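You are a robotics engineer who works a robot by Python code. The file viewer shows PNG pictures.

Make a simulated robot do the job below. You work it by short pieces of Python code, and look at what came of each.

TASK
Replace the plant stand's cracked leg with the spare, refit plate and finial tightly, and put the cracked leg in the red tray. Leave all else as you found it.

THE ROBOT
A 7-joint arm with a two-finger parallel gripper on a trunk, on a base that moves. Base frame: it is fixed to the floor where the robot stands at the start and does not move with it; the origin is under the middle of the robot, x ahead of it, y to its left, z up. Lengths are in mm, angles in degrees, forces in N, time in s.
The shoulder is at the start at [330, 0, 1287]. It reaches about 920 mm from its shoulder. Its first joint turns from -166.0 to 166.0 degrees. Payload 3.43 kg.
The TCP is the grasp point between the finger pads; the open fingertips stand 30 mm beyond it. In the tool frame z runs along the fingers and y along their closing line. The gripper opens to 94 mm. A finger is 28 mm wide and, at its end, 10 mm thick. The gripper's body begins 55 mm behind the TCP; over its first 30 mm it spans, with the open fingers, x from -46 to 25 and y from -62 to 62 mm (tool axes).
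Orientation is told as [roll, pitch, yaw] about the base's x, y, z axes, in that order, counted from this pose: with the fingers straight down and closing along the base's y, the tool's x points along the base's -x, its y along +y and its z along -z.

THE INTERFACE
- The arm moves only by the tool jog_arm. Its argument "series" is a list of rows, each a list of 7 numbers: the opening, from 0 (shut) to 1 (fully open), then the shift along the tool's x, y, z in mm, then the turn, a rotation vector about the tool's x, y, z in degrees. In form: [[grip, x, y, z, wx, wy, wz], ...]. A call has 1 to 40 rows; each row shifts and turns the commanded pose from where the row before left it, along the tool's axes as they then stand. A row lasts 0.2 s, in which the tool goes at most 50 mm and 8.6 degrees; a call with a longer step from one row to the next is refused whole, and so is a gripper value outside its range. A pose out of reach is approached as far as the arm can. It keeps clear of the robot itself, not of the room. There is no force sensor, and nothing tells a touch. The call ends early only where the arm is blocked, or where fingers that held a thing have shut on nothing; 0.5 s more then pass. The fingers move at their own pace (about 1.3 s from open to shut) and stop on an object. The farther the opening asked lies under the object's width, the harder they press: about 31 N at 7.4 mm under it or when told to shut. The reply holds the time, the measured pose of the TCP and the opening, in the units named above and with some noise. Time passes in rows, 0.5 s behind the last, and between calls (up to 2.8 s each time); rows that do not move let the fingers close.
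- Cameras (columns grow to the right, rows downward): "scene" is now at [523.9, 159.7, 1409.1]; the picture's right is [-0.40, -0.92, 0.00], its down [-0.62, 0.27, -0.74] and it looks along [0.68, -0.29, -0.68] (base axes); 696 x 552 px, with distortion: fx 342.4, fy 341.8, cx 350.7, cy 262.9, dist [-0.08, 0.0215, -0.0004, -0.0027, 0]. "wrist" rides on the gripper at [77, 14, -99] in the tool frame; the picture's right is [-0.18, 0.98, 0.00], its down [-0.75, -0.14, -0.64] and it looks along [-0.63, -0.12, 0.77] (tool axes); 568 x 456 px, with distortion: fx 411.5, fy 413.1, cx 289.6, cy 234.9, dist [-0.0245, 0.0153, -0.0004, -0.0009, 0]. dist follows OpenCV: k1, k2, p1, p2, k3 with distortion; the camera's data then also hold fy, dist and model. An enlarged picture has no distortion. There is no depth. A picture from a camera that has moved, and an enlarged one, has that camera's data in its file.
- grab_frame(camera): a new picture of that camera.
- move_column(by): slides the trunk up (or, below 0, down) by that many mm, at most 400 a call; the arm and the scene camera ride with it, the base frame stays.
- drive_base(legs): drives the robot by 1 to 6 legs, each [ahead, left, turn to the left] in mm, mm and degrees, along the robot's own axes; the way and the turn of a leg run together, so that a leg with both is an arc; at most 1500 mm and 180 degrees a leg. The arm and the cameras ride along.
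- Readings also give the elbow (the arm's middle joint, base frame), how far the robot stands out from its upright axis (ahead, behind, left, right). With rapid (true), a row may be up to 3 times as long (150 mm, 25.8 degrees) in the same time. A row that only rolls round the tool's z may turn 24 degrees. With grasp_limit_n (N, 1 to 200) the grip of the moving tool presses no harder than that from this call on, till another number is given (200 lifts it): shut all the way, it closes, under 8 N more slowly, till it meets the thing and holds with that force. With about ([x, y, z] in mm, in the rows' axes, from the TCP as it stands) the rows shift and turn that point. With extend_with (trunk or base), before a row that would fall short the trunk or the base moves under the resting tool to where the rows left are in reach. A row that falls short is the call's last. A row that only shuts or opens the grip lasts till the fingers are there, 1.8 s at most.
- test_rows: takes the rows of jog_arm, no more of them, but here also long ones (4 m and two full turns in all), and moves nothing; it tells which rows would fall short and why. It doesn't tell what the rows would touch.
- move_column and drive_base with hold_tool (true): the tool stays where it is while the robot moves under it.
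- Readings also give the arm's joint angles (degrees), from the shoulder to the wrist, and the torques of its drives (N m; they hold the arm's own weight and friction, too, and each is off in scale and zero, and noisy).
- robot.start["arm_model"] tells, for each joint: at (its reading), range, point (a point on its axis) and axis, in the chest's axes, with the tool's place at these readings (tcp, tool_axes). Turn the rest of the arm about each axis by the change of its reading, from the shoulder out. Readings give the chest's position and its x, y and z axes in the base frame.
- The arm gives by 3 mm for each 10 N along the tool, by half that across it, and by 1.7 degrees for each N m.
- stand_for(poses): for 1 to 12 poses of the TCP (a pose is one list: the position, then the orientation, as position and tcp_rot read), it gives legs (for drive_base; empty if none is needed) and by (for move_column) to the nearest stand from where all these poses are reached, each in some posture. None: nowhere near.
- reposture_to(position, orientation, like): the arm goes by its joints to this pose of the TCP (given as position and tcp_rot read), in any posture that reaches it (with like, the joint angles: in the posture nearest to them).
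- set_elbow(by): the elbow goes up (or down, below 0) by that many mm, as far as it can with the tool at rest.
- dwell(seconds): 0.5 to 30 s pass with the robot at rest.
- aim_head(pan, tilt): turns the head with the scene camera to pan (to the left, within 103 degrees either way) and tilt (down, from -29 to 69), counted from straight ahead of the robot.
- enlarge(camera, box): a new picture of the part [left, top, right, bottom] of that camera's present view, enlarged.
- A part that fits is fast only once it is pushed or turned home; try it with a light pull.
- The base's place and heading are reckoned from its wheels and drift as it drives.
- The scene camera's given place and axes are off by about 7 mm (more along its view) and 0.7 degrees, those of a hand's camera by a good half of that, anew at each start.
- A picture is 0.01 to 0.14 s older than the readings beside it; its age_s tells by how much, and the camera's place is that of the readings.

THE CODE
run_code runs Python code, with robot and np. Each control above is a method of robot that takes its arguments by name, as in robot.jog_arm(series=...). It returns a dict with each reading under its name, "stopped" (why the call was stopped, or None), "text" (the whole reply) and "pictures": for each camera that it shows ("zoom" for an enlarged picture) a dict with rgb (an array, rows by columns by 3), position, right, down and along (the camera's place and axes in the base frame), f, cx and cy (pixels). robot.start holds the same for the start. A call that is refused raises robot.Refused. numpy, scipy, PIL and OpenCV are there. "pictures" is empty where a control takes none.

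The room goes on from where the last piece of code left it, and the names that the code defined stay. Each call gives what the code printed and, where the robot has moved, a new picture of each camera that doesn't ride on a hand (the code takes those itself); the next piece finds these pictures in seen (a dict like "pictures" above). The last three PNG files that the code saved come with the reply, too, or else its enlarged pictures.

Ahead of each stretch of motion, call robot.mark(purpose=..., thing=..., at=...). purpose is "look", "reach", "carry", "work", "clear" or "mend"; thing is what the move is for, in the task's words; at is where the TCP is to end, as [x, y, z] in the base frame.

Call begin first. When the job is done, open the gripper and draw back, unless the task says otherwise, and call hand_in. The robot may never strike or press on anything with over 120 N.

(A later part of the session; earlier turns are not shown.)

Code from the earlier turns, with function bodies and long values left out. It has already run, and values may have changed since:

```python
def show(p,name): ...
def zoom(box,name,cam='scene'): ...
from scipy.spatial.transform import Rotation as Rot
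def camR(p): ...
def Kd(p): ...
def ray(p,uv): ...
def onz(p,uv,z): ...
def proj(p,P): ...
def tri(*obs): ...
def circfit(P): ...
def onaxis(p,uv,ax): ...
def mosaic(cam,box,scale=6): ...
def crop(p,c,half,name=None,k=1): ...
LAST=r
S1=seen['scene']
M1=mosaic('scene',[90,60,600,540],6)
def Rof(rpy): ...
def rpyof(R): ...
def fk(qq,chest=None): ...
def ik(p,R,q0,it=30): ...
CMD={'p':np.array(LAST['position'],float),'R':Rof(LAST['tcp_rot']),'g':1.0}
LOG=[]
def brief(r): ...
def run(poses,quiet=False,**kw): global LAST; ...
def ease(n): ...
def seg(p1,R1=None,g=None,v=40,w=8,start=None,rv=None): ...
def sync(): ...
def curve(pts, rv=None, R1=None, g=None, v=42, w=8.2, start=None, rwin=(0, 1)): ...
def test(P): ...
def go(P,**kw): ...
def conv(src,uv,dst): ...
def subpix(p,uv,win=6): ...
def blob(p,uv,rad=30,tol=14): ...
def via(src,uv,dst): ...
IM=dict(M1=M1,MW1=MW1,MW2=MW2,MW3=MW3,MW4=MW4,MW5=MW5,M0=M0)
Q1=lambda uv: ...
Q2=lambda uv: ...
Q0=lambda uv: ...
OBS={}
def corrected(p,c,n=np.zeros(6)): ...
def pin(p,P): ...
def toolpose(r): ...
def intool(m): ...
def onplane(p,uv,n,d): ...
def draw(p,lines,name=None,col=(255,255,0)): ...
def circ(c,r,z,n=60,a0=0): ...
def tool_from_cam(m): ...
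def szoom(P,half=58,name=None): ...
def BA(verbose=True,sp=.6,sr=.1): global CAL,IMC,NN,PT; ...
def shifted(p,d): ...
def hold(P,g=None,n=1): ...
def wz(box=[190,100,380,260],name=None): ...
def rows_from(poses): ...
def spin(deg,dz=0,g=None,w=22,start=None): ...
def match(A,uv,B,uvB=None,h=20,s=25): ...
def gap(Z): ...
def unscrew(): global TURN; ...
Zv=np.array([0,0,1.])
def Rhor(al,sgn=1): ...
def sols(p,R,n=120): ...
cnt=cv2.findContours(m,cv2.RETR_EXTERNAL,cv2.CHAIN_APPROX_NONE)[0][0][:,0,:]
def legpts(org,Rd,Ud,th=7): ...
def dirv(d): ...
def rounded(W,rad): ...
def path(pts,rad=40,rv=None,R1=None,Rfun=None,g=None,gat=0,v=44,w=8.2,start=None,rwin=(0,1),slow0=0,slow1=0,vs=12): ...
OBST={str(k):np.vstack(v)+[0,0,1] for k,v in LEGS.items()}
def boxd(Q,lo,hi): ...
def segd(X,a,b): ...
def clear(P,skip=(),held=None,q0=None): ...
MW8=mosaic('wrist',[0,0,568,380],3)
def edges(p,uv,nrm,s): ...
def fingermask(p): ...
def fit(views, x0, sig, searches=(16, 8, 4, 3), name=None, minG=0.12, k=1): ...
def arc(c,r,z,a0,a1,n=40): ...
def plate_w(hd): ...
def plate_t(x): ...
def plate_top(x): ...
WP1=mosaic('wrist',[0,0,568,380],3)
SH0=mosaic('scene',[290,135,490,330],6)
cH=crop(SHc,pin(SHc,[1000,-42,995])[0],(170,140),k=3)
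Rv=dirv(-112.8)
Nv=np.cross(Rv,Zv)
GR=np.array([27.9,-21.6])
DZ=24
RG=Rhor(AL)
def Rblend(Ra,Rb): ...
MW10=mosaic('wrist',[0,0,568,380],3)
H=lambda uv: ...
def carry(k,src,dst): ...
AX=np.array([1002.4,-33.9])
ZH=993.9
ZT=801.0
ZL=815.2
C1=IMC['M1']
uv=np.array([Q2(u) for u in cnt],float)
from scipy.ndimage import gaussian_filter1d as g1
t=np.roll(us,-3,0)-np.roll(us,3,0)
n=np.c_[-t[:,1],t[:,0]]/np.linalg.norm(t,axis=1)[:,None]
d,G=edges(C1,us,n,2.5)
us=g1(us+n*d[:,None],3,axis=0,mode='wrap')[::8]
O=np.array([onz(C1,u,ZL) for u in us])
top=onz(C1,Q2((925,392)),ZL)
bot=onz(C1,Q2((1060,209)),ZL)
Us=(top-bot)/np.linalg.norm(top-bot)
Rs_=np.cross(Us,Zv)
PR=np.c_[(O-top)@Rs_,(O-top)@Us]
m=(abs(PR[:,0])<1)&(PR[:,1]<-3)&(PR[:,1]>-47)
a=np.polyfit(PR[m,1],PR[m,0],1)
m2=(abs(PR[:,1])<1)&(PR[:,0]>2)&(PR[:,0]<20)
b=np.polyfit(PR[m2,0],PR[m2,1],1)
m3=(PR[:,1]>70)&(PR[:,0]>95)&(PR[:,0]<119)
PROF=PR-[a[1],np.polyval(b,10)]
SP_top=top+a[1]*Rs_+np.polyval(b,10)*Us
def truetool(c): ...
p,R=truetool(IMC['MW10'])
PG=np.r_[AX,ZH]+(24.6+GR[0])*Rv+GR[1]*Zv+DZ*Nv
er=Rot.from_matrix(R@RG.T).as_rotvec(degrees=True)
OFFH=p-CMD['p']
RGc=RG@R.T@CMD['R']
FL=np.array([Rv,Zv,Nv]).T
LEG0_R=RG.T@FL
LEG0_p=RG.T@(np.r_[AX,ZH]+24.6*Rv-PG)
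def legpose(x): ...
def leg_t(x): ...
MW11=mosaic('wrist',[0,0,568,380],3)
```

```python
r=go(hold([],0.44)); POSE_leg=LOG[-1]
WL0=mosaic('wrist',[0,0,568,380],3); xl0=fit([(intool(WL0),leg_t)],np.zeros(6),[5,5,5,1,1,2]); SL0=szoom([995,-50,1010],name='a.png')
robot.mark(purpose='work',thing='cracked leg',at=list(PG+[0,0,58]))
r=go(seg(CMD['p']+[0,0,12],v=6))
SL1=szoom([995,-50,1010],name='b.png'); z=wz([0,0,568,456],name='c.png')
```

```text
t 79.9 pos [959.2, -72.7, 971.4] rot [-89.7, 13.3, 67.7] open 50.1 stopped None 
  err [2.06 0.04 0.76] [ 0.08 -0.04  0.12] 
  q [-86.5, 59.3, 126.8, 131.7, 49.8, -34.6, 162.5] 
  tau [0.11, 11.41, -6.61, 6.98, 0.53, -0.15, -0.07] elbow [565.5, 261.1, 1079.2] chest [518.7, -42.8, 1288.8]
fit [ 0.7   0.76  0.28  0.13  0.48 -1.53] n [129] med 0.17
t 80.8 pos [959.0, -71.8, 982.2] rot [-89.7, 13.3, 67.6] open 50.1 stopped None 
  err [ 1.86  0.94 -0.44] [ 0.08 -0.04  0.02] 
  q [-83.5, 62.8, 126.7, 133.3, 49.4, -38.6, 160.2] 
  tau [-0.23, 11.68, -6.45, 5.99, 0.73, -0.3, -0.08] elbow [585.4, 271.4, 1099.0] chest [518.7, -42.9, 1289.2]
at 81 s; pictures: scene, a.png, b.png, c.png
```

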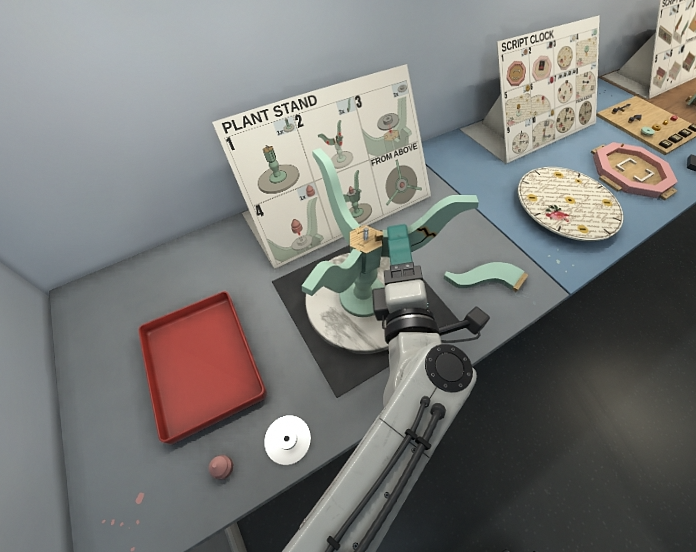

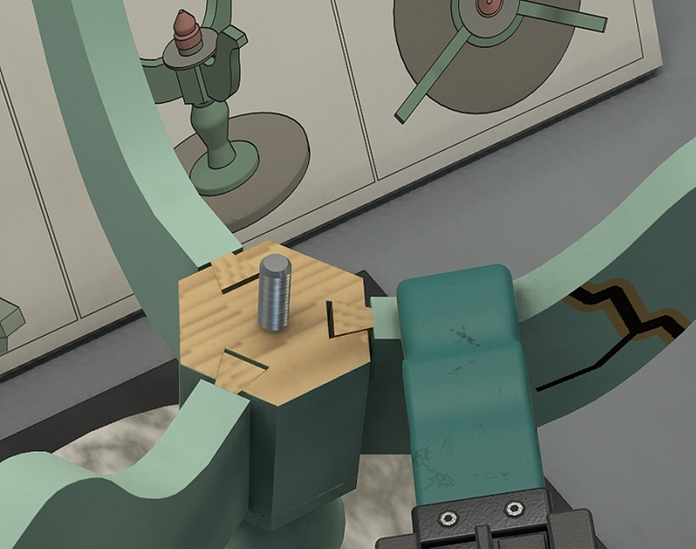

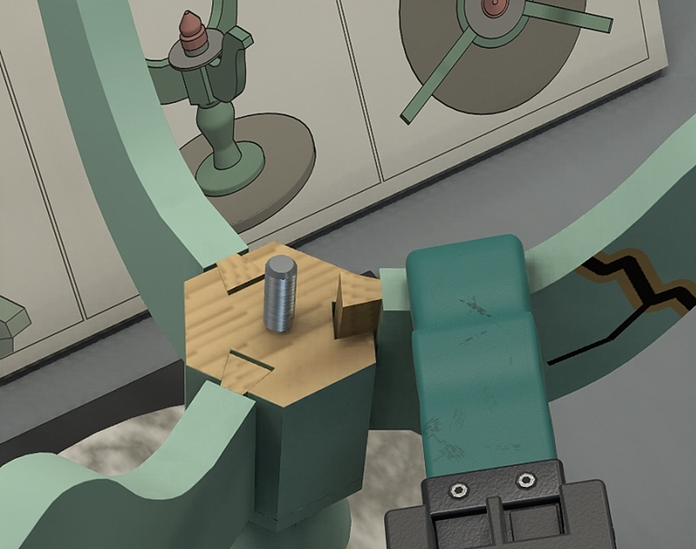

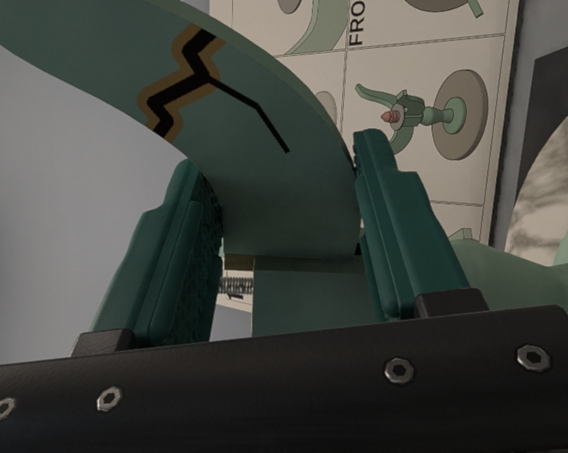

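```python
r=go(seg(CMD['p']+[0,0,44]+0.4*Rv,v=12)); POSE_legup=LOG[-1]
SL2=szoom([995,-50,1020],name='a.png'); WL2=mosaic('wrist',[0,0,568,380],3); show(WL2,'b.png'); xl2=fit([(intool(WL2),leg_t)],xl0,[5,5,5,1,1,2])
```

```text
t 82.1 pos [957.2, -73.0, 1027.5] rot [-89.7, 13.3, 67.7] open 50.1 stopped None 
  err [0.21 0.1  0.86] [ 0.08 -0.04  0.12] 
  q [-81.2, 68.6, 122.3, 138.8, 40.9, -42.7, 162.6] 
  tau [0.28, 12.77, -7.21, 6.01, 0.71, -0.26, -0.06] elbow [603.9, 282.3, 1133.9] chest [518.7, -42.8, 1289.1]
fit [ 0.63  0.78  0.32  0.23  0.54 -1.59] n [131] med 0.17
at 82 s; pictures: scene, a.png, b.png
```

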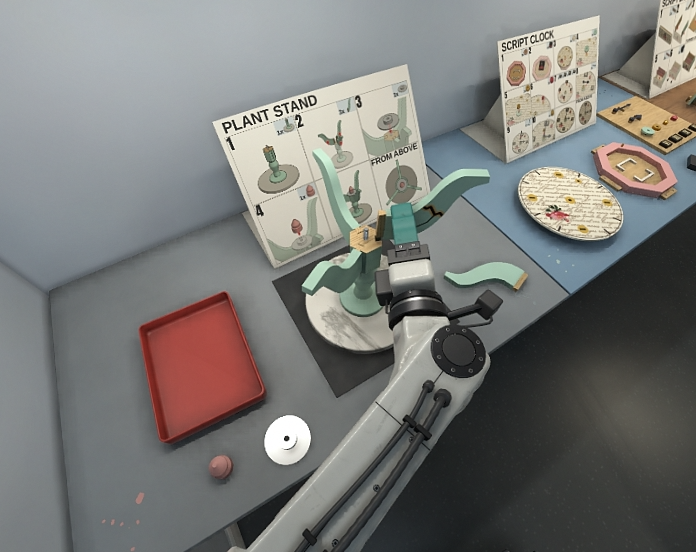

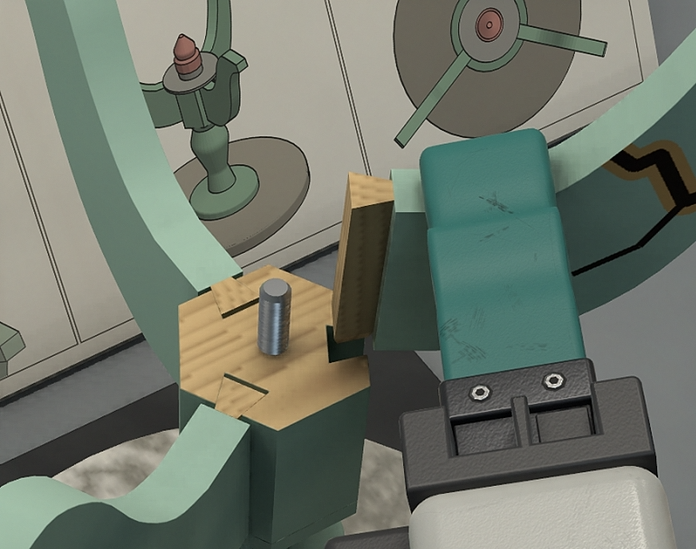

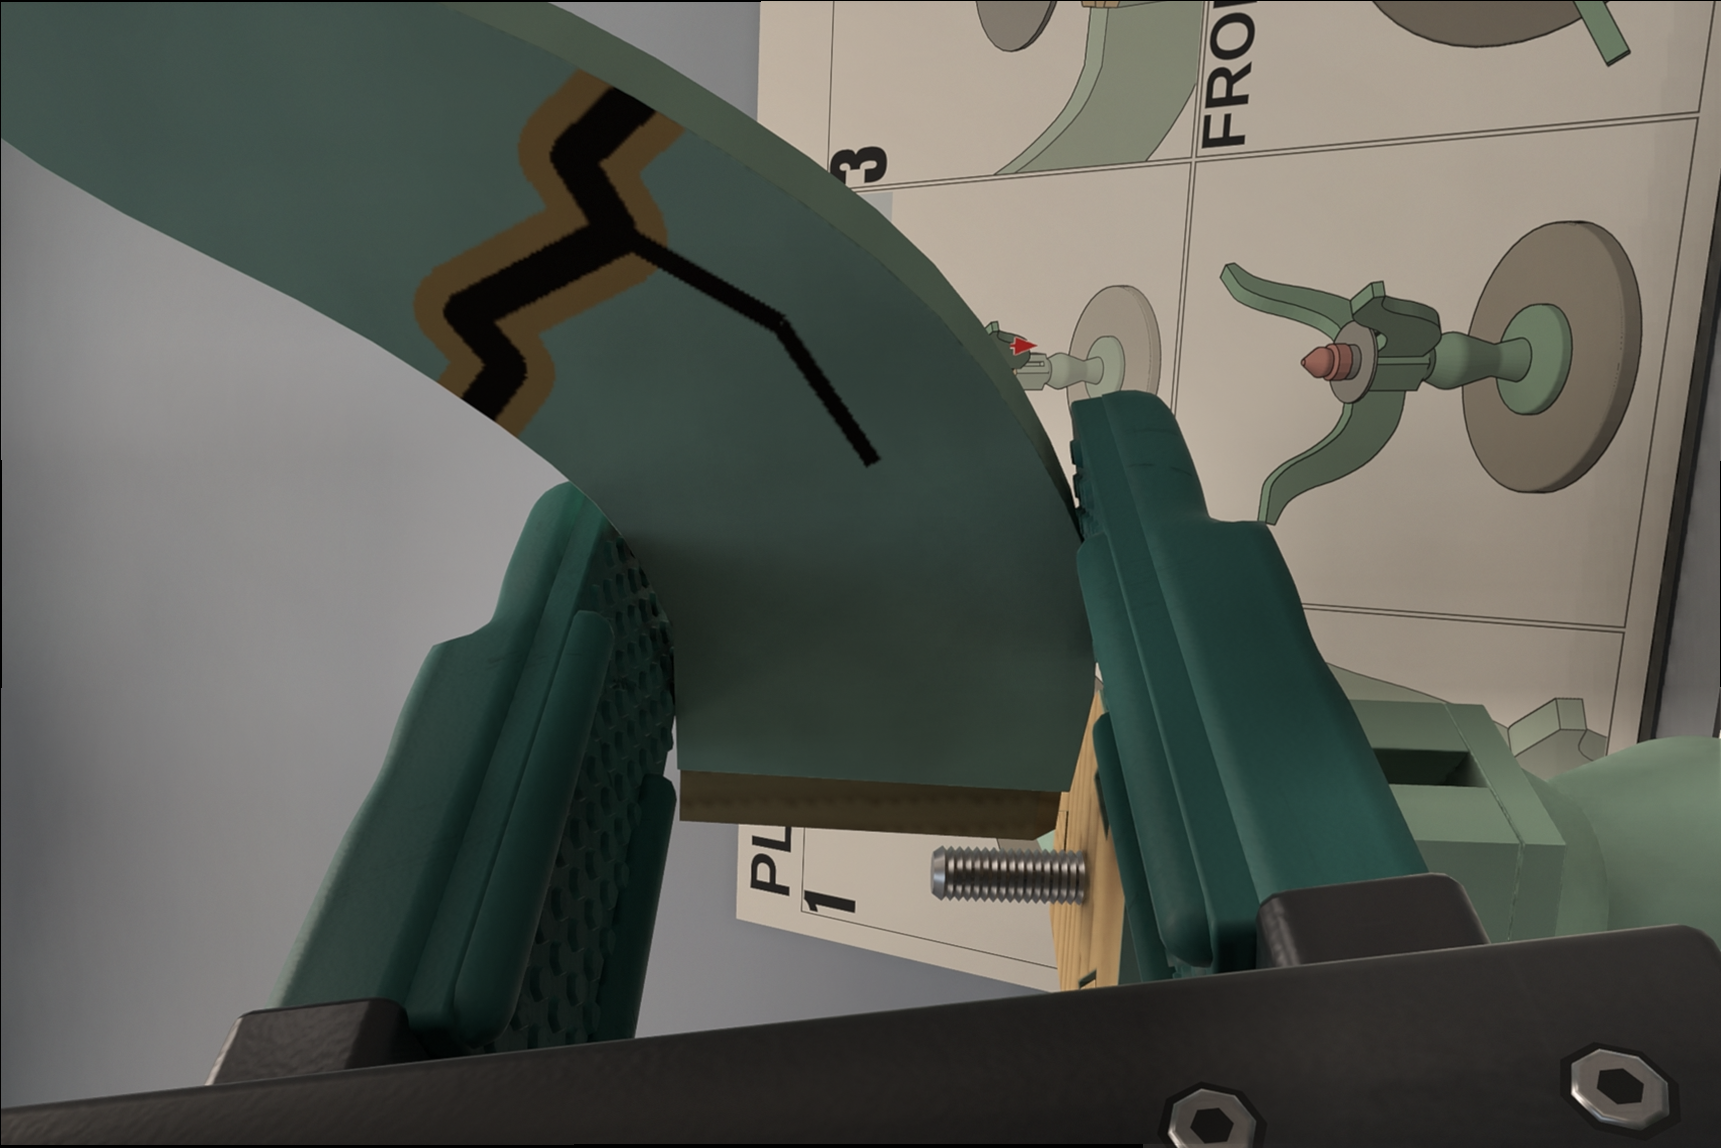

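```python
OBST.pop('-112.8',None)
def rect(x,inset,z):
    u=dirv(x[2]);v=dirv(x[2]+90); c=np.r_[x[:2],z]; a,b=x[3]-inset,x[4]-inset; L=[]
    for s in(-1,1): L+=[np.linspace(c+s*a*u-(b-12)*v,c+s*a*u+(b-12)*v,15),np.linspace(c+s*b*v-(a-12)*u,c+s*b*v+(a-12)*u,15)]
    return L
xt=fit([(IMC['M1'],lambda x:rect(x,0,x[5])),(IMC['MW1'],lambda x:rect(x,0,x[5]))],[1000,278,4.6,110,86,829],[9,9,3,5,5,2],searches=(10,6,3),name='a.png')
pl,Rl=legpose(xl2); HELD=np.vstack([pl+np.c_[np.vstack([PROF[::2],[[-10,0],[-10,-25],[-10,-50]]]),np.full(len(PROF[::2])+3,s)]@Rl.T for s in(-7,7)])
for yaw in(-150,-160,-170):
    R=Rof([0,0,yaw]); F=np.array([[a,b,0] for a in(-14,14) for b in(-48,48)]); X=np.vstack([HELD,F])@R.T; uv=np.c_[X@dirv(xt[2]),X@dirv(xt[2]+90)]
    c=(uv.max(0)+uv.min(0))/2; PTR=np.r_[xt[:2],836]-c[0]*dirv(xt[2])-c[1]*dirv(xt[2]+90); print(yaw,np.ptp(uv,axis=0),PTR)
    PA=path([[945,-72,1130],[960,110,1135],np.r_[PTR[:2],1090],PTR+[0,0,45]],rad=[50,70,70],R1=R,rwin=(0.05,0.95))
    PB=path([CMD['p']+[0,0,10]+30*Nv+8*Rv,[825,-20,985],[812,190,915],np.r_[PTR[:2],910],PTR+[0,0,45]],rad=[20,60,70,25],R1=R,rwin=(0.1,0.95))
    for P in(PA,PB): print(len(P),test(P+seg(PTR,start=P[-1]))); clear(P,held=HELD)
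```

```text
fit [999.68 278.36   4.36 108.66  85.57 830.38] n [56, 56] med 0.18
-150 [118.42 158.45] [984.19 247.19 836.  ]
21 would fall short: row 3, 4 (row 3: joint 4, 7 at its end (1 is at the shoulder); short by 7.0 mm and 2.0 degrees; another posture of the arm reaches the last pose; with extend_with the robot looks for a place from which the rows are in reach)
clear<45: {('127.2', 'body'): (41, 9), ('127.2', 'held'): (28, 6), ('7.2', 'held'): (39, 0), ('hub', 'finger'): (21, 0), ('hub', 'held'): (14, 0), ('127.2', 'finger'): (33, 7), ('tray', 'finger'): (24, 20), ('tray', 'held'): (18, 20)} q end [-72.  70.  94.  69. -72. -79. 150.] elbow [ 663.  275. 1159.]
22 would fall short: row 4, 5, 6 (row 4: joint 4, 7 at its end (1 is at the shoulder); short by 18.0 mm and 5.0 degrees; another posture of the arm reaches the last pose; with extend_with the robot looks for a place from which the rows are in reach)
clear<45: {('127.2', 'held'): (7, 9), ('hub', 'finger'): (23, 0), ('hub', 'held'): (9, 0), ('127.2', 'cam'): (39, 14), ('tray', 'finger'): (24, 21), ('tray', 'held'): (18, 21)} q end [-71.  74. 101.  69. -79. -75. 149.] elbow [ 669.  280. 1181.]
-160 [131.67 145.02] [973.98 253.82 836.  ]
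20 would fall short: row 3, 4 (row 3: joint 4, 7 at its end (1 is at the shoulder); short by 10.0 mm and 2.0 degrees; another posture of the arm reaches the last pose; with extend_with the robot looks for a place from which the rows are in reach)
clear<45: {('127.2', 'body'): (43, 0), ('127.2', 'held'): (30, 6), ('7.2', 'held'): (39, 0), ('hub', 'finger'): (21, 0), ('hub', 'held'): (14, 0), ('127.2', 'finger'): (32, 7), ('tray', 'finger'): (29, 19), ('tray', 'held'): (21, 19)} q end [-72.  76. 104.  70. -82. -72. 159.] elbow [ 663.  287. 1193.]
21 would fall short: row 4, 5, 6 (row 4: joint 4, 7 at its end (1 is at the shoulder); short by 22.0 mm and 6.0 degrees; another posture of the arm reaches the last pose; with extend_with the robot looks for a place from which the rows are in reach)
clear<45: {('127.2', 'held'): (11, 9), ('hub', 'finger'): (23, 0), ('hub', 'held'): (9, 0), ('127.2', 'cam'): (40, 13), ('tray', 'finger'): (29, 20), ('tray', 'held'): (21, 20)} q end [-71.  81. 111.  70. -88. -67. 159.] elbow [ 673.  289. 1217.]
-170 [148.73 131.61] [968.58 259.28 836.  ]
20 would fall short: row 3, 4, 11, 12, 13, 14 (row 3: joint 4, 7 at its end (1 is at the shoulder); short by 9.0 mm and 2.0 degrees; another posture of the arm reaches the last pose; with extend_with the robot looks for a place from which the rows are in reach)
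clear<45: {('127.2', 'body'): (43, 0), ('127.2', 'held'): (32, 6), ('7.2', 'held'): (39, 0), ('hub', 'finger'): (21, 0), ('hub', 'held'): (14, 0), ('127.2', 'finger'): (31, 7), ('tray', 'finger'): (35, 19), ('tray', 'held'): (26, 19)} q end [-71.  83. 114.  70. -91. -65. 169.] elbow [ 671.  291. 1226.]
20 would fall short: row 4, 5 (row 4: joint 4, 7 at its end (1 is at the shoulder); short by 26.0 mm and 7.0 degrees; another posture of the arm reaches the last pose; with extend_with the robot looks for a place from which the rows are in reach)
clear<45: {('127.2', 'held'): (11, 8), ('hub', 'finger'): (23, 0), ('hub', 'held'): (9, 0), ('127.2', 'cam'): (38, 13), ('tray', 'finger'): (35, 19), ('tray', 'held'): (26, 19)} q end [-69.  87. 122.  70. -99. -59. 170.] elbow [ 684.  289. 1251.]
at 82 s; pictures: scene, a.png
```

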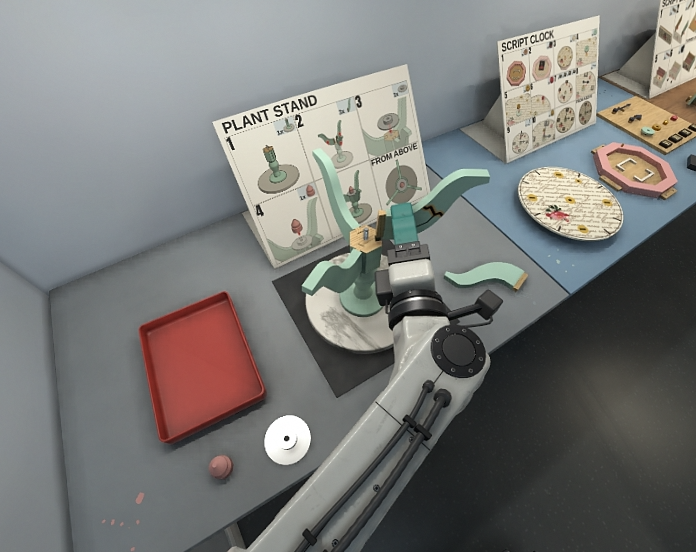

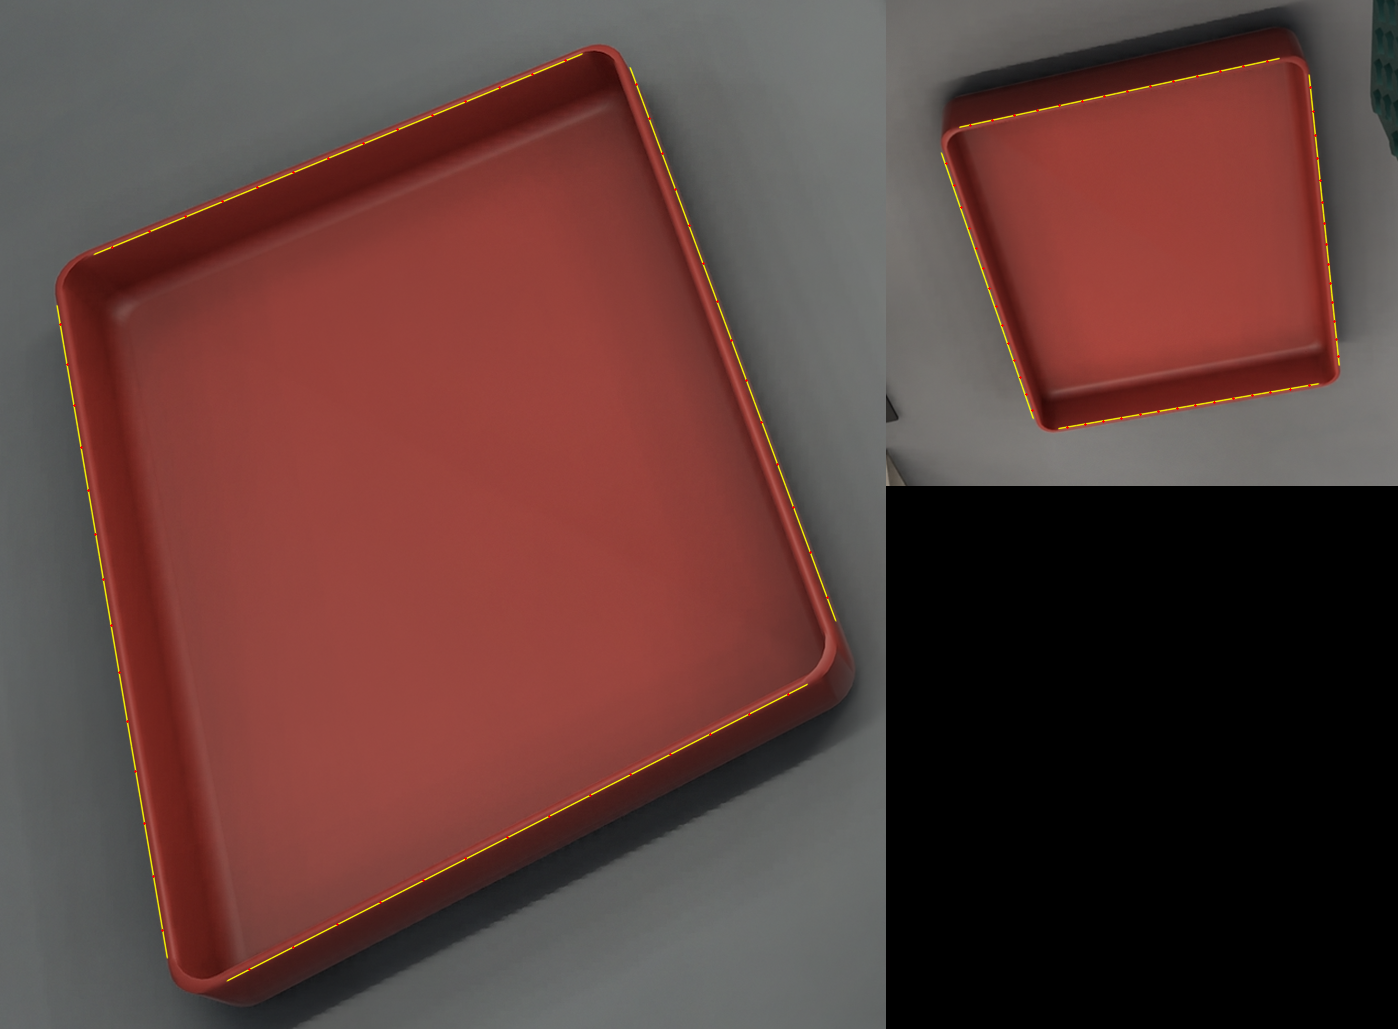

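```python
yaw=-163
R=Rof([0,0,yaw]); X=np.vstack([HELD,F])@R.T; uv=np.c_[X@dirv(xt[2]),X@dirv(xt[2]+90)]
c=(uv.max(0)+uv.min(0))/2; PTR=np.r_[xt[:2],836]-c[0]*dirv(xt[2])-c[1]*dirv(xt[2]+90); print(np.ptp(uv,axis=0),PTR); RTR=R
cands=[]
for w1,w2 in [([1010,-50,1135],[1010,110,1135]),([1020,-20,1125],[1010,130,1125]),([1000,-65,1120],[1000,130,1130])]:
    P=path([CMD['p']+[0,0,30],w1,w2,np.r_[PTR[:2],1060],PTR+[0,0,45]],rad=[15,50,70,70],R1=R,rwin=(0.04,0.93)); cands.append(P)
    print(len(P),test(P+seg(PTR,start=P[-1]))); clear(P,held=HELD)
```

```text
[136.58 141.03] [971.93 255.57 836.  ]
20 every row is in reach
clear<45: {('127.2', 'body'): (26, 6), ('127.2', 'held'): (34, 0), ('7.2', 'held'): (38, 0), ('hub', 'finger'): (21, 0), ('hub', 'held'): (14, 0), ('tray', 'finger'): (31, 19), ('tray', 'held'): (23, 19)} q end [-73.  75. 103.  70. -80. -73. 162.] elbow [ 659.  287. 1188.]
20 every row is in reach
clear<45: {('127.2', 'body'): (12, 6), ('127.2', 'held'): (34, 0), ('7.2', 'held'): (38, 0), ('hub', 'finger'): (21, 0), ('hub', 'held'): (13, 1), ('tray', 'finger'): (31, 19), ('tray', 'held'): (23, 19)} q end [-72.  78. 107.  70. -84. -70. 162.] elbow [ 664.  289. 1201.]
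20 every row is in reach
clear<45: {('127.2', 'body'): (21, 7), ('127.2', 'held'): (34, 0), ('7.2', 'held'): (38, 0), ('hub', 'finger'): (21, 0), ('hub', 'held'): (14, 0), ('tray', 'finger'): (31, 19), ('tray', 'held'): (23, 19)} q end [-73.  76. 104.  70. -81. -73. 162.] elbow [ 660.  287. 1189.]
at 82 s; pictures: scene
```

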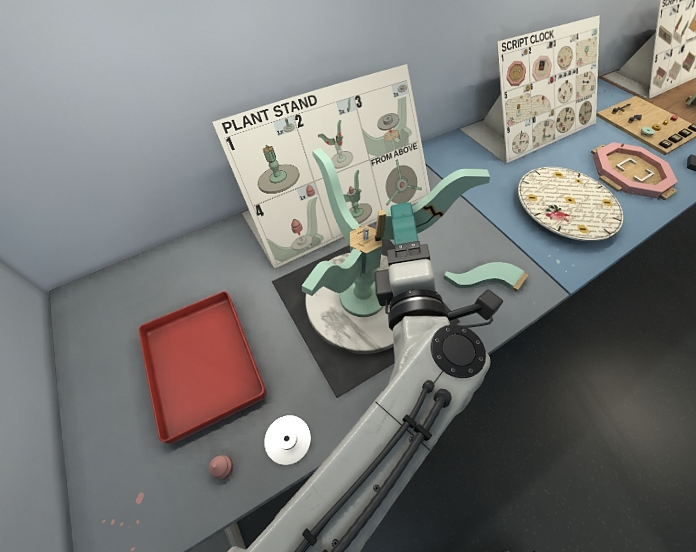

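```python
P=path([CMD['p']+[0,0,30],[1005,-58,1143],[1008,110,1143],np.r_[PTR[:2],1060],PTR+[0,0,40]],rad=[15,50,70,70],R1=RTR,rwin=(0.04,0.93)); clear(P,held=HELD)
robot.mark(purpose='carry',thing='cracked leg',at=list(PTR))
r=go(P)
MW12=mosaic('wrist',[0,0,568,380],2); c=corrected(MW12,CAL['wrist']); p,R=truetool(c); print(p)
Hw=HELD@R.T+p; Hw[:,2]=805
draw(c,rect(xt,0,830.4)+[Hw[:len(Hw)//2]],'a.png')
SH1=mosaic('scene',[290,135,490,330],6); crop(SH1,pin(corrected(SH1,CAL['scene']),[1000,-42,995])[0],(170,140),'b.png',k=3);
```

```text
clear<45: {('127.2', 'body'): (34, 7), ('127.2', 'held'): (34, 0), ('7.2', 'held'): (38, 0), ('hub', 'finger'): (21, 0), ('hub', 'held'): (14, 0), ('tray', 'finger'): (28, 19), ('tray', 'held'): (19, 19)} q end [-73.  74. 102.  70. -79. -74. 163.] elbow [ 658.  285. 1181.]
t 86.5 pos [974.8, 255.8, 875.5] rot [0.0, 0.2, -163.2] open 50.1 stopped None 
  err [ 2.87  0.23 -0.5 ] [ 0.06 -0.19 -0.2 ] 
  q [-73.7, 68.7, 93.3, 69.8, -70.8, -79.6, 164.6] 
  tau [-0.41, 22.77, -8.0, 2.93, -1.0, 0.05, -0.1] elbow [651.9, 278.4, 1153.8] chest [518.8, -42.7, 1288.8]
[974.57 254.55 875.22]
at 86 s; pictures: scene, a.png, b.png
```

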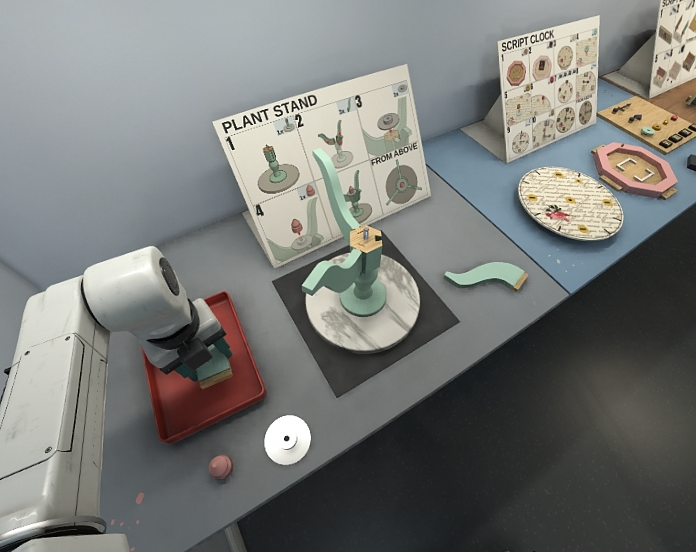

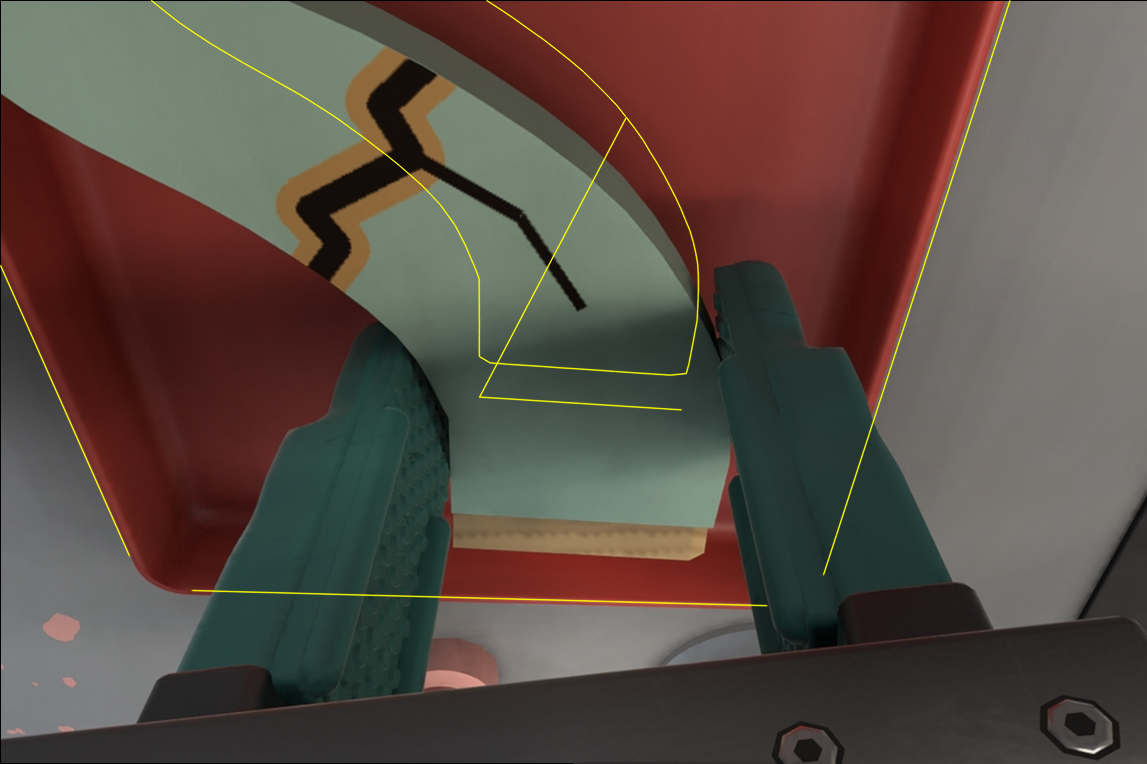

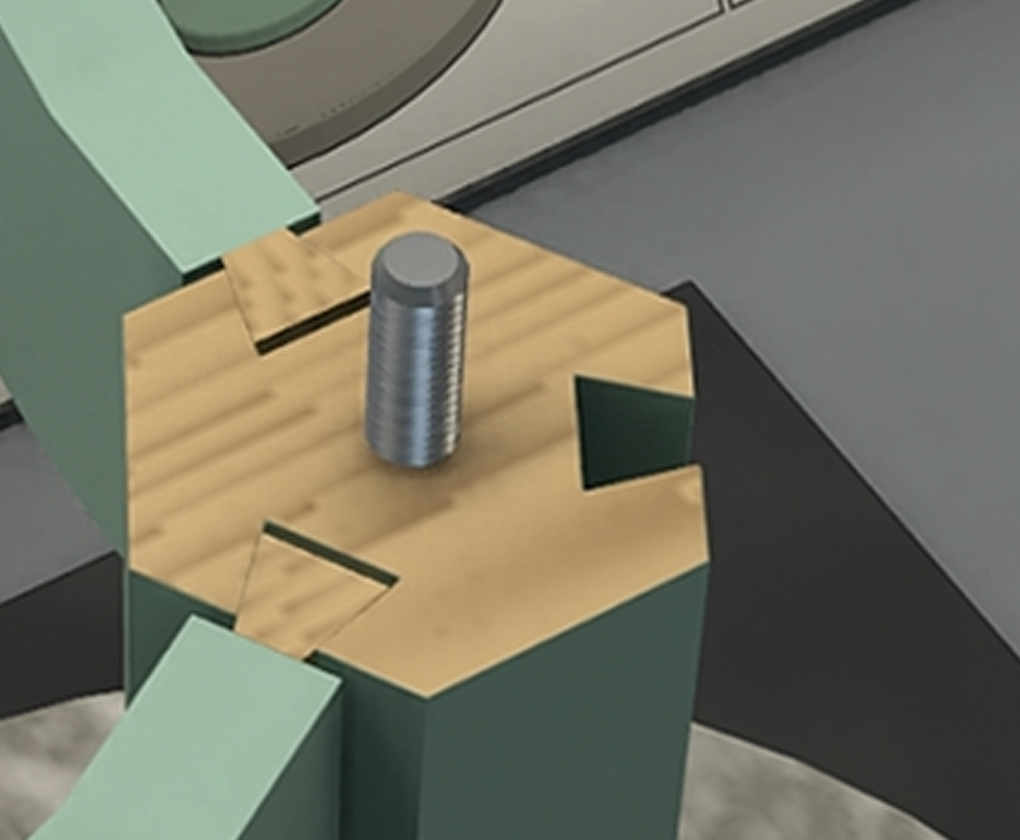

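```python
r=go(path([PTR+[0,0.8,0]],slow1=8,vs=7,v=20)); z=wz([0,0,568,456],name='a.png'); print(tool_from_cam(z)[0])
# spare: same grip as on the cracked leg
FS=np.array([Rs_,Us,Zv]).T; RSP=FS@LEG0_R.T; PSP=np.r_[SP_top[:2],ZT+7]-RSP@LEG0_p; print(PSP,rpyof(RSP))
OBST['cracked']=HELD@RTR.T+PTR
OBST['spare']=np.vstack(legpts(np.r_[SP_top[:2],ZT+7],Rs_,Us))
P0=hold([],0.645)
PA=path([np.r_[PTR[:2],980],[930,140,1125],[915,-120,1125],np.r_[PSP[:2],990],PSP+[0,0,55]],rad=[80,70,80,50],R1=RSP,rwin=(0.1,0.9),g=0.78,gat=0.2,start=P0[-1])
PB=path([np.r_[PTR[:2],915],[800,190,915],[790,-60,915],np.r_[PSP[:2]+[-15,25],915],PSP+[0,0,55]],rad=[40,80,100,30],R1=RSP,rwin=(0.1,0.9),g=0.78,gat=0.2,start=P0[-1])
for P in(PA,PB): print(len(P),test(P0+P+seg(PSP,start=P[-1]))); clear(P+seg(PSP,start=P[-1]))
```

```text
t 87.9 pos [972.9, 256.0, 836.5] rot [0.0, 0.3, -163.2] open 50.1 stopped None 
  err [ 0.97 -0.37  0.5 ] [ 0.09 -0.29 -0.2 ] 
  q [-72.9, 65.4, 94.1, 65.9, -68.7, -76.4, 166.6] 
  tau [0.69, 21.94, -7.78, 2.21, -0.94, 0.06, -0.03] elbow [653.2, 266.7, 1130.3] chest [518.8, -42.7, 1288.8]
[973.53 254.84 836.5 ]
[ 937.34 -332.75  832.  ] [   0.      0.   -143.02]
23 every row is in reach
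clear<45: {('tray', 'finger'): (16, 0), ('cracked', 'finger'): (2, 0), ('127.2', 'finger'): (23, 7), ('spare', 'finger'): (0, 24)} q end [-10.  64.  97.  74. -66. -77.  74.] elbow [ 853.  -25. 1124.]
20 every row is in reach
clear<45: {('tray', 'finger'): (16, 0), ('cracked', 'finger'): (2, 0), ('finial', 'finger'): (43, 4), ('127.2', 'cam'): (2, 8), ('127.2', 'fore'): (36, 14), ('spare', 'finger'): (0, 21)} q end [-10.  47.  73.  77. -45. -93.  84.] elbow [ 801.  -30. 1046.]
at 88 s; pictures: scene, a.png
```

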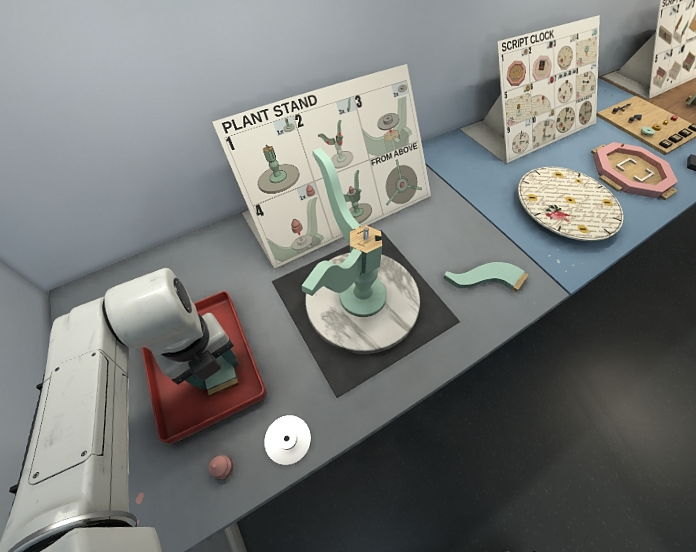

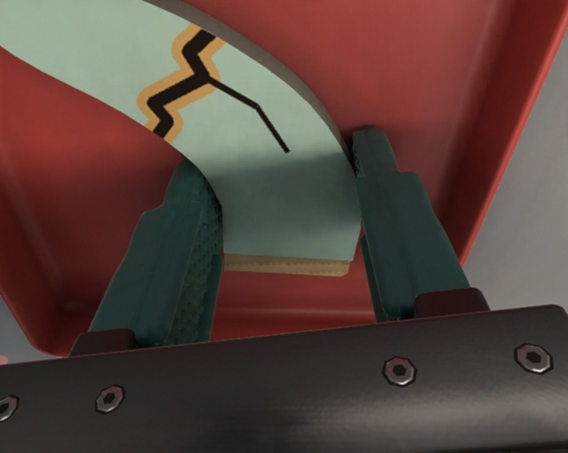

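```python
def nullsweep(p,R,q0,steps=np.arange(-12,13)):
    out=[]
    for sgn in(-1,1):
        qq=ik(p,R,q0); prev=None
        for k in range(14):
            pp,RR,Pj,A=fk(qq); J=np.vstack([np.cross(A,pp-Pj).T/300,A.T]); nv=np.linalg.svd(J)[2][-1]
            nv*=np.sign(nv[1])*sgn if prev is None else np.sign(nv@prev); prev=nv
            X=np.vstack([OBST['127.2'],OBST['hub'],OBST['7.2']])
            out.append(np.r_[Pj[3],min(segd(X,Pj[1],Pj[3]),segd(X,Pj[3],Pj[4]),segd(X,Pj[4],Pj[5])),qq]); qq=ik(p,R,qq+nv*8)
    out=np.array(out); return out[np.argsort(out[:,2])]
print(nullsweep(PSP,RSP,np.array([-10,64,97,74,-66,-77,74.]))[::2].round())
for i in range(8,23,2):
    qq=np.array(LAST['joint angles'])
    for p,R,g in PA[:i+1]: qq=ik(p,R,qq)
    o=nullsweep(p,R,qq); o=o[abs(o[:,9])<115]; print(i,p.round(),o[o[:,3].argmin()][:4].round())
```

```text
[[ 719.  -85.  977.  186.    6.   28.   31.   83.  -15. -107.  104.]
 [ 737.  -69.  988.  175.   -0.   32.   43.   81.  -22. -105.   99.]
 [ 758.  -53. 1003.  155.   -5.   36.   54.   80.  -29. -102.   94.]
 [ 780.  -40. 1022.  135.   -8.   42.   64.   78.  -37.  -98.   89.]
 [ 802.  -29. 1047.  119.  -10.   48.   74.   77.  -45.  -93.   84.]
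 [ 824.  -24. 1075.  111.  -11.   54.   83.   76.  -54.  -87.   79.]
 [ 844.  -23. 1107.  115.  -10.   61.   92.   75.  -62.  -81.   75.]
 [ 852.  -25. 1124.  121.  -10.   64.   97.   74.  -66.  -77.   74.]
 [ 867.  -33. 1157.  136.   -8.   71.  106.   74.  -75.  -70.   71.]
 [ 878.  -46. 1190.  156.   -5.   77.  115.   73.  -84.  -63.   70.]
 [ 885.  -64. 1221.  181.   -2.   83.  124.   73.  -92.  -56.   70.]
 [ 887.  -84. 1249.  206.    2.   88.  133.   74. -102.  -49.   71.]
 [ 886. -106. 1272.  228.    6.   92.  141.   74. -111.  -42.   73.]
 [ 882. -128. 1291.  243.   10.   95.  150.   75. -122.  -36.   77.]]
8 [ 929.  106. 1121.] [ 676.  287. 1214.  248.]
10 [ 923.   19. 1125.] [ 726.  258. 1214.  227.]
12 [ 918.  -68. 1124.] [ 782.  211. 1215.  199.]
14 [ 919. -151. 1102.] [ 826.  141. 1184.  145.]
16 [ 926. -226. 1058.] [ 843.   72. 1145.  102.]
18 [ 934. -299. 1011.] [ 844.    3. 1113.  108.]
20 [ 937. -333.  935.] [ 849.  -14. 1117.  116.]
22 [ 937. -333.  887.] [ 847.  -15. 1114.  116.]
at 88 s; pictures: none, as the robot has not moved
```

```python
PA=path([np.r_[CMD['p'][:2],985],[940,145,1125],[930,-210,1125],np.r_[PSP[:2],1040],PSP+[0,0,75]],rad=[80,70,80,60],R1=RSP,rwin=(0.1,0.9),g=0.8,gat=0.2,start=P0[-1],slow0=15,vs=16)
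clear(PA); t=test(P0+PA); assert 'every' in t,t
robot.mark(purpose='clear',thing='cracked leg',at=list(PTR+[0,0,100]))
go(P0); wz([0,0,568,456],name='a.png')
robot.mark(purpose='reach',thing='spare leg',at=list(PSP))
r=go(PA)
MW13=mosaic('wrist',[0,0,568,380],3); x13=fit([(intool(MW13),leg_t)],[0,0,-75,0,0,0],[5,5,3,.3,.3,2],searches=(24,12,6,3),name='b.png'); print(tool_from_cam(MW13)[0])
```

```text
clear<45: {('tray', 'finger'): (16, 1), ('cracked', 'finger'): (0, 0), ('127.2', 'finger'): (26, 9)} q end [-11.  71.  94.  82. -71. -83.  70.] elbow [ 869.  -14. 1163.]
t 89.0 pos [973.0, 256.1, 836.0] rot [0.1, 0.2, -163.2] open 60.8 stopped None 
  err [ 1.07 -0.27  0.  ] [-0.04 -0.22 -0.2 ] 
  q [-72.8, 65.4, 94.1, 65.7, -68.7, -76.4, 166.7] 
  tau [0.16, 22.87, -7.82, 3.05, -1.05, -0.03, -0.07] elbow [653.7, 266.8, 1130.0] chest [518.8, -42.7, 1288.8]
t 94.5 pos [938.6, -333.1, 907.7] rot [0.0, 0.1, -143.0] open 74.9 stopped None 
  err [ 1.26 -0.35  0.7 ] [ 0.06 -0.08  0.02] 
  q [-10.7, 72.7, 96.3, 81.4, -73.6, -81.6, 70.0] 
  tau [-0.35, 22.27, -9.01, 2.5, -1.07, -0.12, -0.1] elbow [870.5, -18.2, 1171.2] chest [518.9, -42.9, 1288.5]
fit [ -1.08   1.52 -75.74  -0.18  -0.06   0.11] n [155] med 0.1
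[ 938.43 -333.46  907.92]
at 94 s; pictures: scene, a.png, b.png
```

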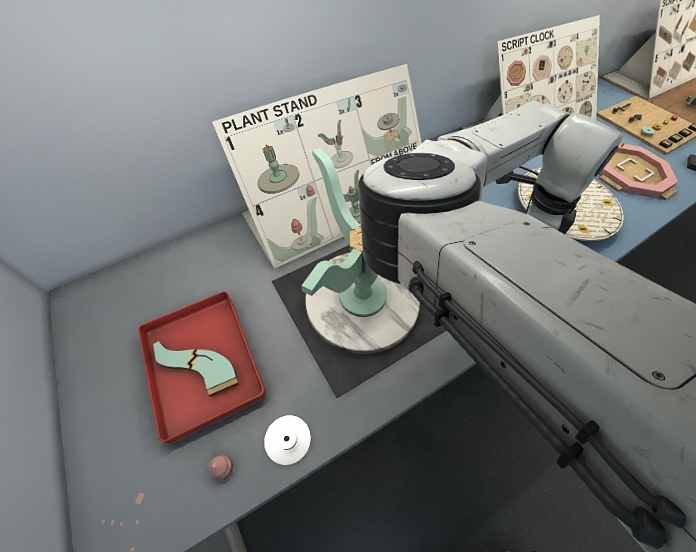

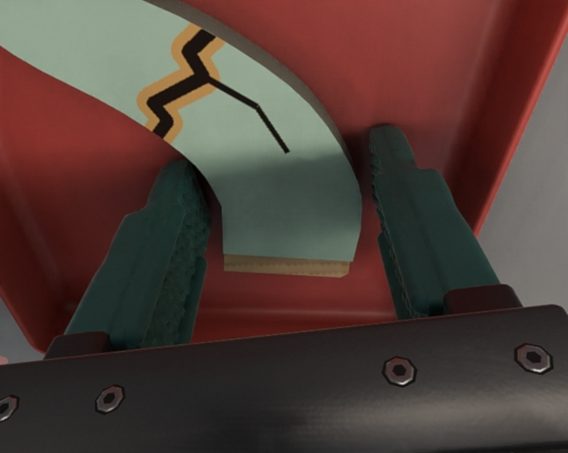

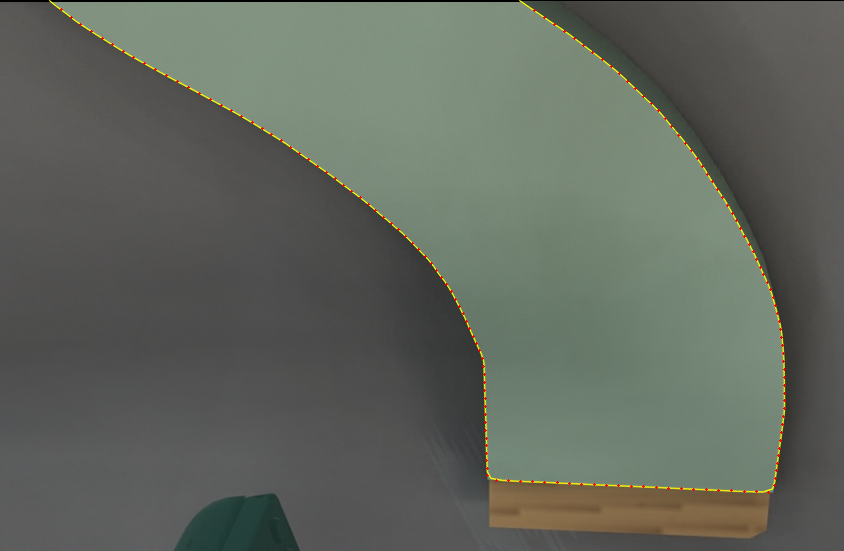

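```python
def tool_for(xnow,xgoal):
    pa,Ra=legpose(np.array(xnow,float)); pb,Rb=legpose(np.array(xgoal,float)); dR=Ra@Rb.T; return CMD['p']+CMD['R']@(pa-dR@pb),CMD['R']@dR
xa=x13.copy(); xa[3:5]=0
pn,Rn=tool_for(xa,[0.6,0.8,-0.6,0,0,-1.5]); print(pn,rpyof(Rn))
r=go(path([pn+[0,0,35],pn],R1=Rn,g=0.7,v=25,slow1=6,vs=8,rwin=(0,0.6)))
MW14=mosaic('wrist',[0,0,568,380],3); x14=fit([(intool(MW14),leg_t)],[0.6,0.8,0,0,0,-1.5],[5,5,3,.3,.3,2],name='a.png'); print(tool_from_cam(MW14)[0])
```

```text
[ 935.76 -331.81  831.86] [  -0.      0.   -141.42]
t 96.0 pos [936.9, -330.9, 832.1] rot [0.1, 0.1, -141.9] open 65.6 stopped None 
  err [1.14 0.91 0.24] [-0.02 -0.14 -0.48] 
  q [-9.5, 66.5, 99.7, 74.8, -68.9, -75.3, 71.6] 
  tau [0.24, 20.86, -8.14, 2.96, -0.96, -0.04, -0.08] elbow [858.1, -22.3, 1130.4] chest [518.8, -42.9, 1289.3]
fit [-0.01 -0.27  0.27 -0.01  0.32 -1.16] n [173] med 0.12
[ 937.55 -331.22  832.72]
at 96 s; pictures: scene, a.png
```

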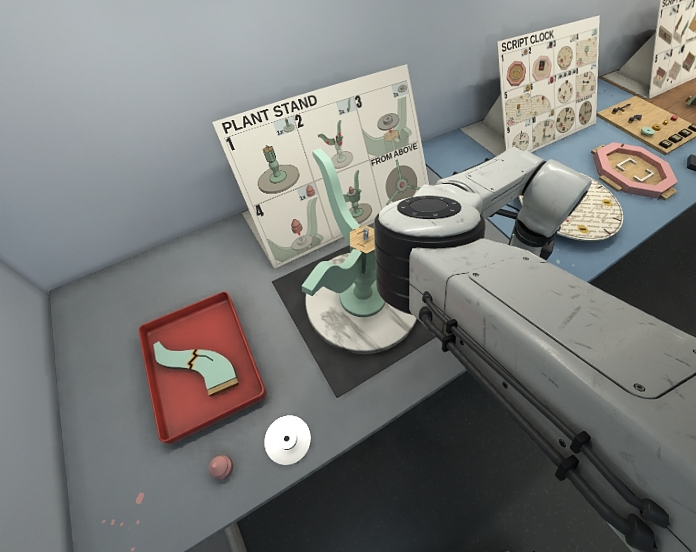

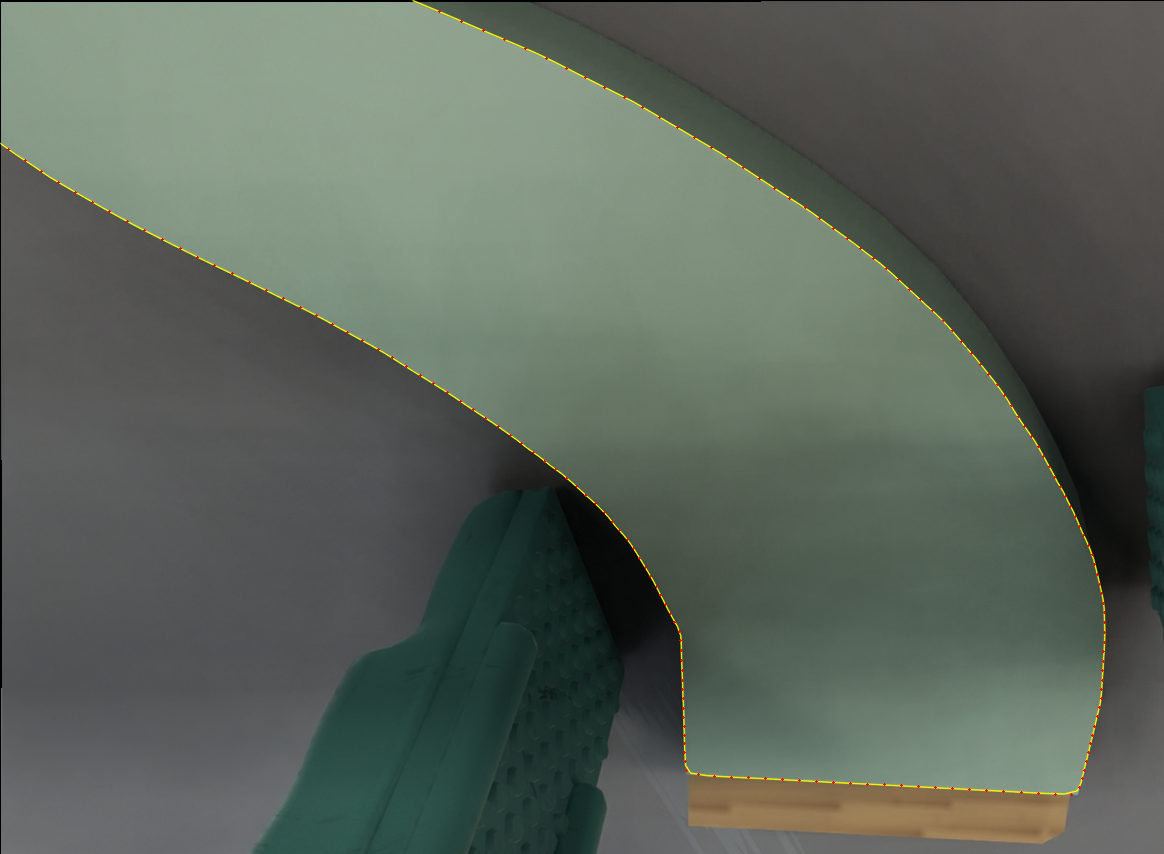

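```python
r=go(hold([],0.44))
MW15=mosaic('wrist',[0,0,568,380],3); x15=fit([(intool(MW15),leg_t)],[0.6,0.8,0,0,0,-1.5],[5,5,5,1,1,2],name='a.png')
OBST.pop('spare',None)
pl,Rl=legpose(x15); HELD=np.vstack([pl+np.c_[np.vstack([PROF[::2],[[-10,0],[-10,-25],[-10,-50]]]),np.full(len(PROF[::2])+3,s)]@Rl.T for s in(-7,7)])
xz=x15.copy(); xz[3:5]=0; pl,Rl=legpose(xz)
RI=FL@Rl.T; PI=np.r_[AX,ZH]+24.6*Rv-RI@pl; print(PI,rpyof(RI))
RIc=RI@RG.T@RGc; PIc=PI-np.array([2,0,1.]); UP=PIc+[0,0,62]
cands=[]
for pts,rad in [([CMD['p']+[0,0,90],UP+80*Rv+[0,0,10],UP+[0,0,14],UP],[60,60,12]),([CMD['p']+[0,0,70],UP+60*Rv+[0,0,3],UP],[50,60])]:
    P=path(pts,rad=rad,R1=RIc,rwin=(0.08,0.92)); cands.append(P); print(len(P),test(P+seg(PIc,start=P[-1]))); clear(P,held=HELD)
    print(min((HELD@R.T+p)[:,2].min() for p,R,g in P[1:]))
```

```text
t 96.8 pos [937.1, -330.9, 831.8] rot [0.1, 0.2, -141.3] open 49.7 stopped None 
  err [ 1.34  0.91 -0.06] [ 0.05 -0.22  0.12] 
  q [-9.5, 66.4, 99.6, 74.7, -68.8, -75.3, 71.2] 
  tau [-0.06, 20.98, -7.85, 2.76, -1.02, -0.08, -0.05] elbow [856.7, -23.9, 1130.9] chest [518.8, -42.9, 1289.3]
fit [ 0.14  0.78  0.62  0.02  0.2  -2.09] n [129] med 0.12
[960.24 -73.85 972.55] [-90.    15.09  67.2 ]
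22 would fall short: row 22, 23, 24 (row 22: the arm would meet the robot's body; short by 13.0 mm and 0.0 degrees; another posture of the arm reaches the last pose; with extend_with the robot looks for a place from which the rows are in reach)
clear<45: {('hub', 'held'): (10, 21), ('127.2', 'held'): (30, 21), ('7.2', 'held'): (33, 21), ('hub', 'finger'): (20, 21), ('127.2', 'body'): (40, 21)} q end [   4.  104.  181.  136.   21. -120.   85.] elbow [ 887.  -70. 1345.]
837.463023898643
22 would fall short: row 22, 23, 24 (row 22: the arm would meet the robot's body; short by 14.0 mm and 0.0 degrees; another posture of the arm reaches the last pose; with extend_with the robot looks for a place from which the rows are in reach)
clear<45: {('hub', 'held'): (10, 21), ('127.2', 'held'): (30, 21), ('7.2', 'held'): (33, 21), ('hub', 'finger'): (20, 21), ('127.2', 'body'): (40, 21)} q end [   6.  104.  182.  136.   20. -121.   83.] elbow [ 886.  -80. 1342.]
835.384884354172
at 97 s; pictures: scene, a.png
```

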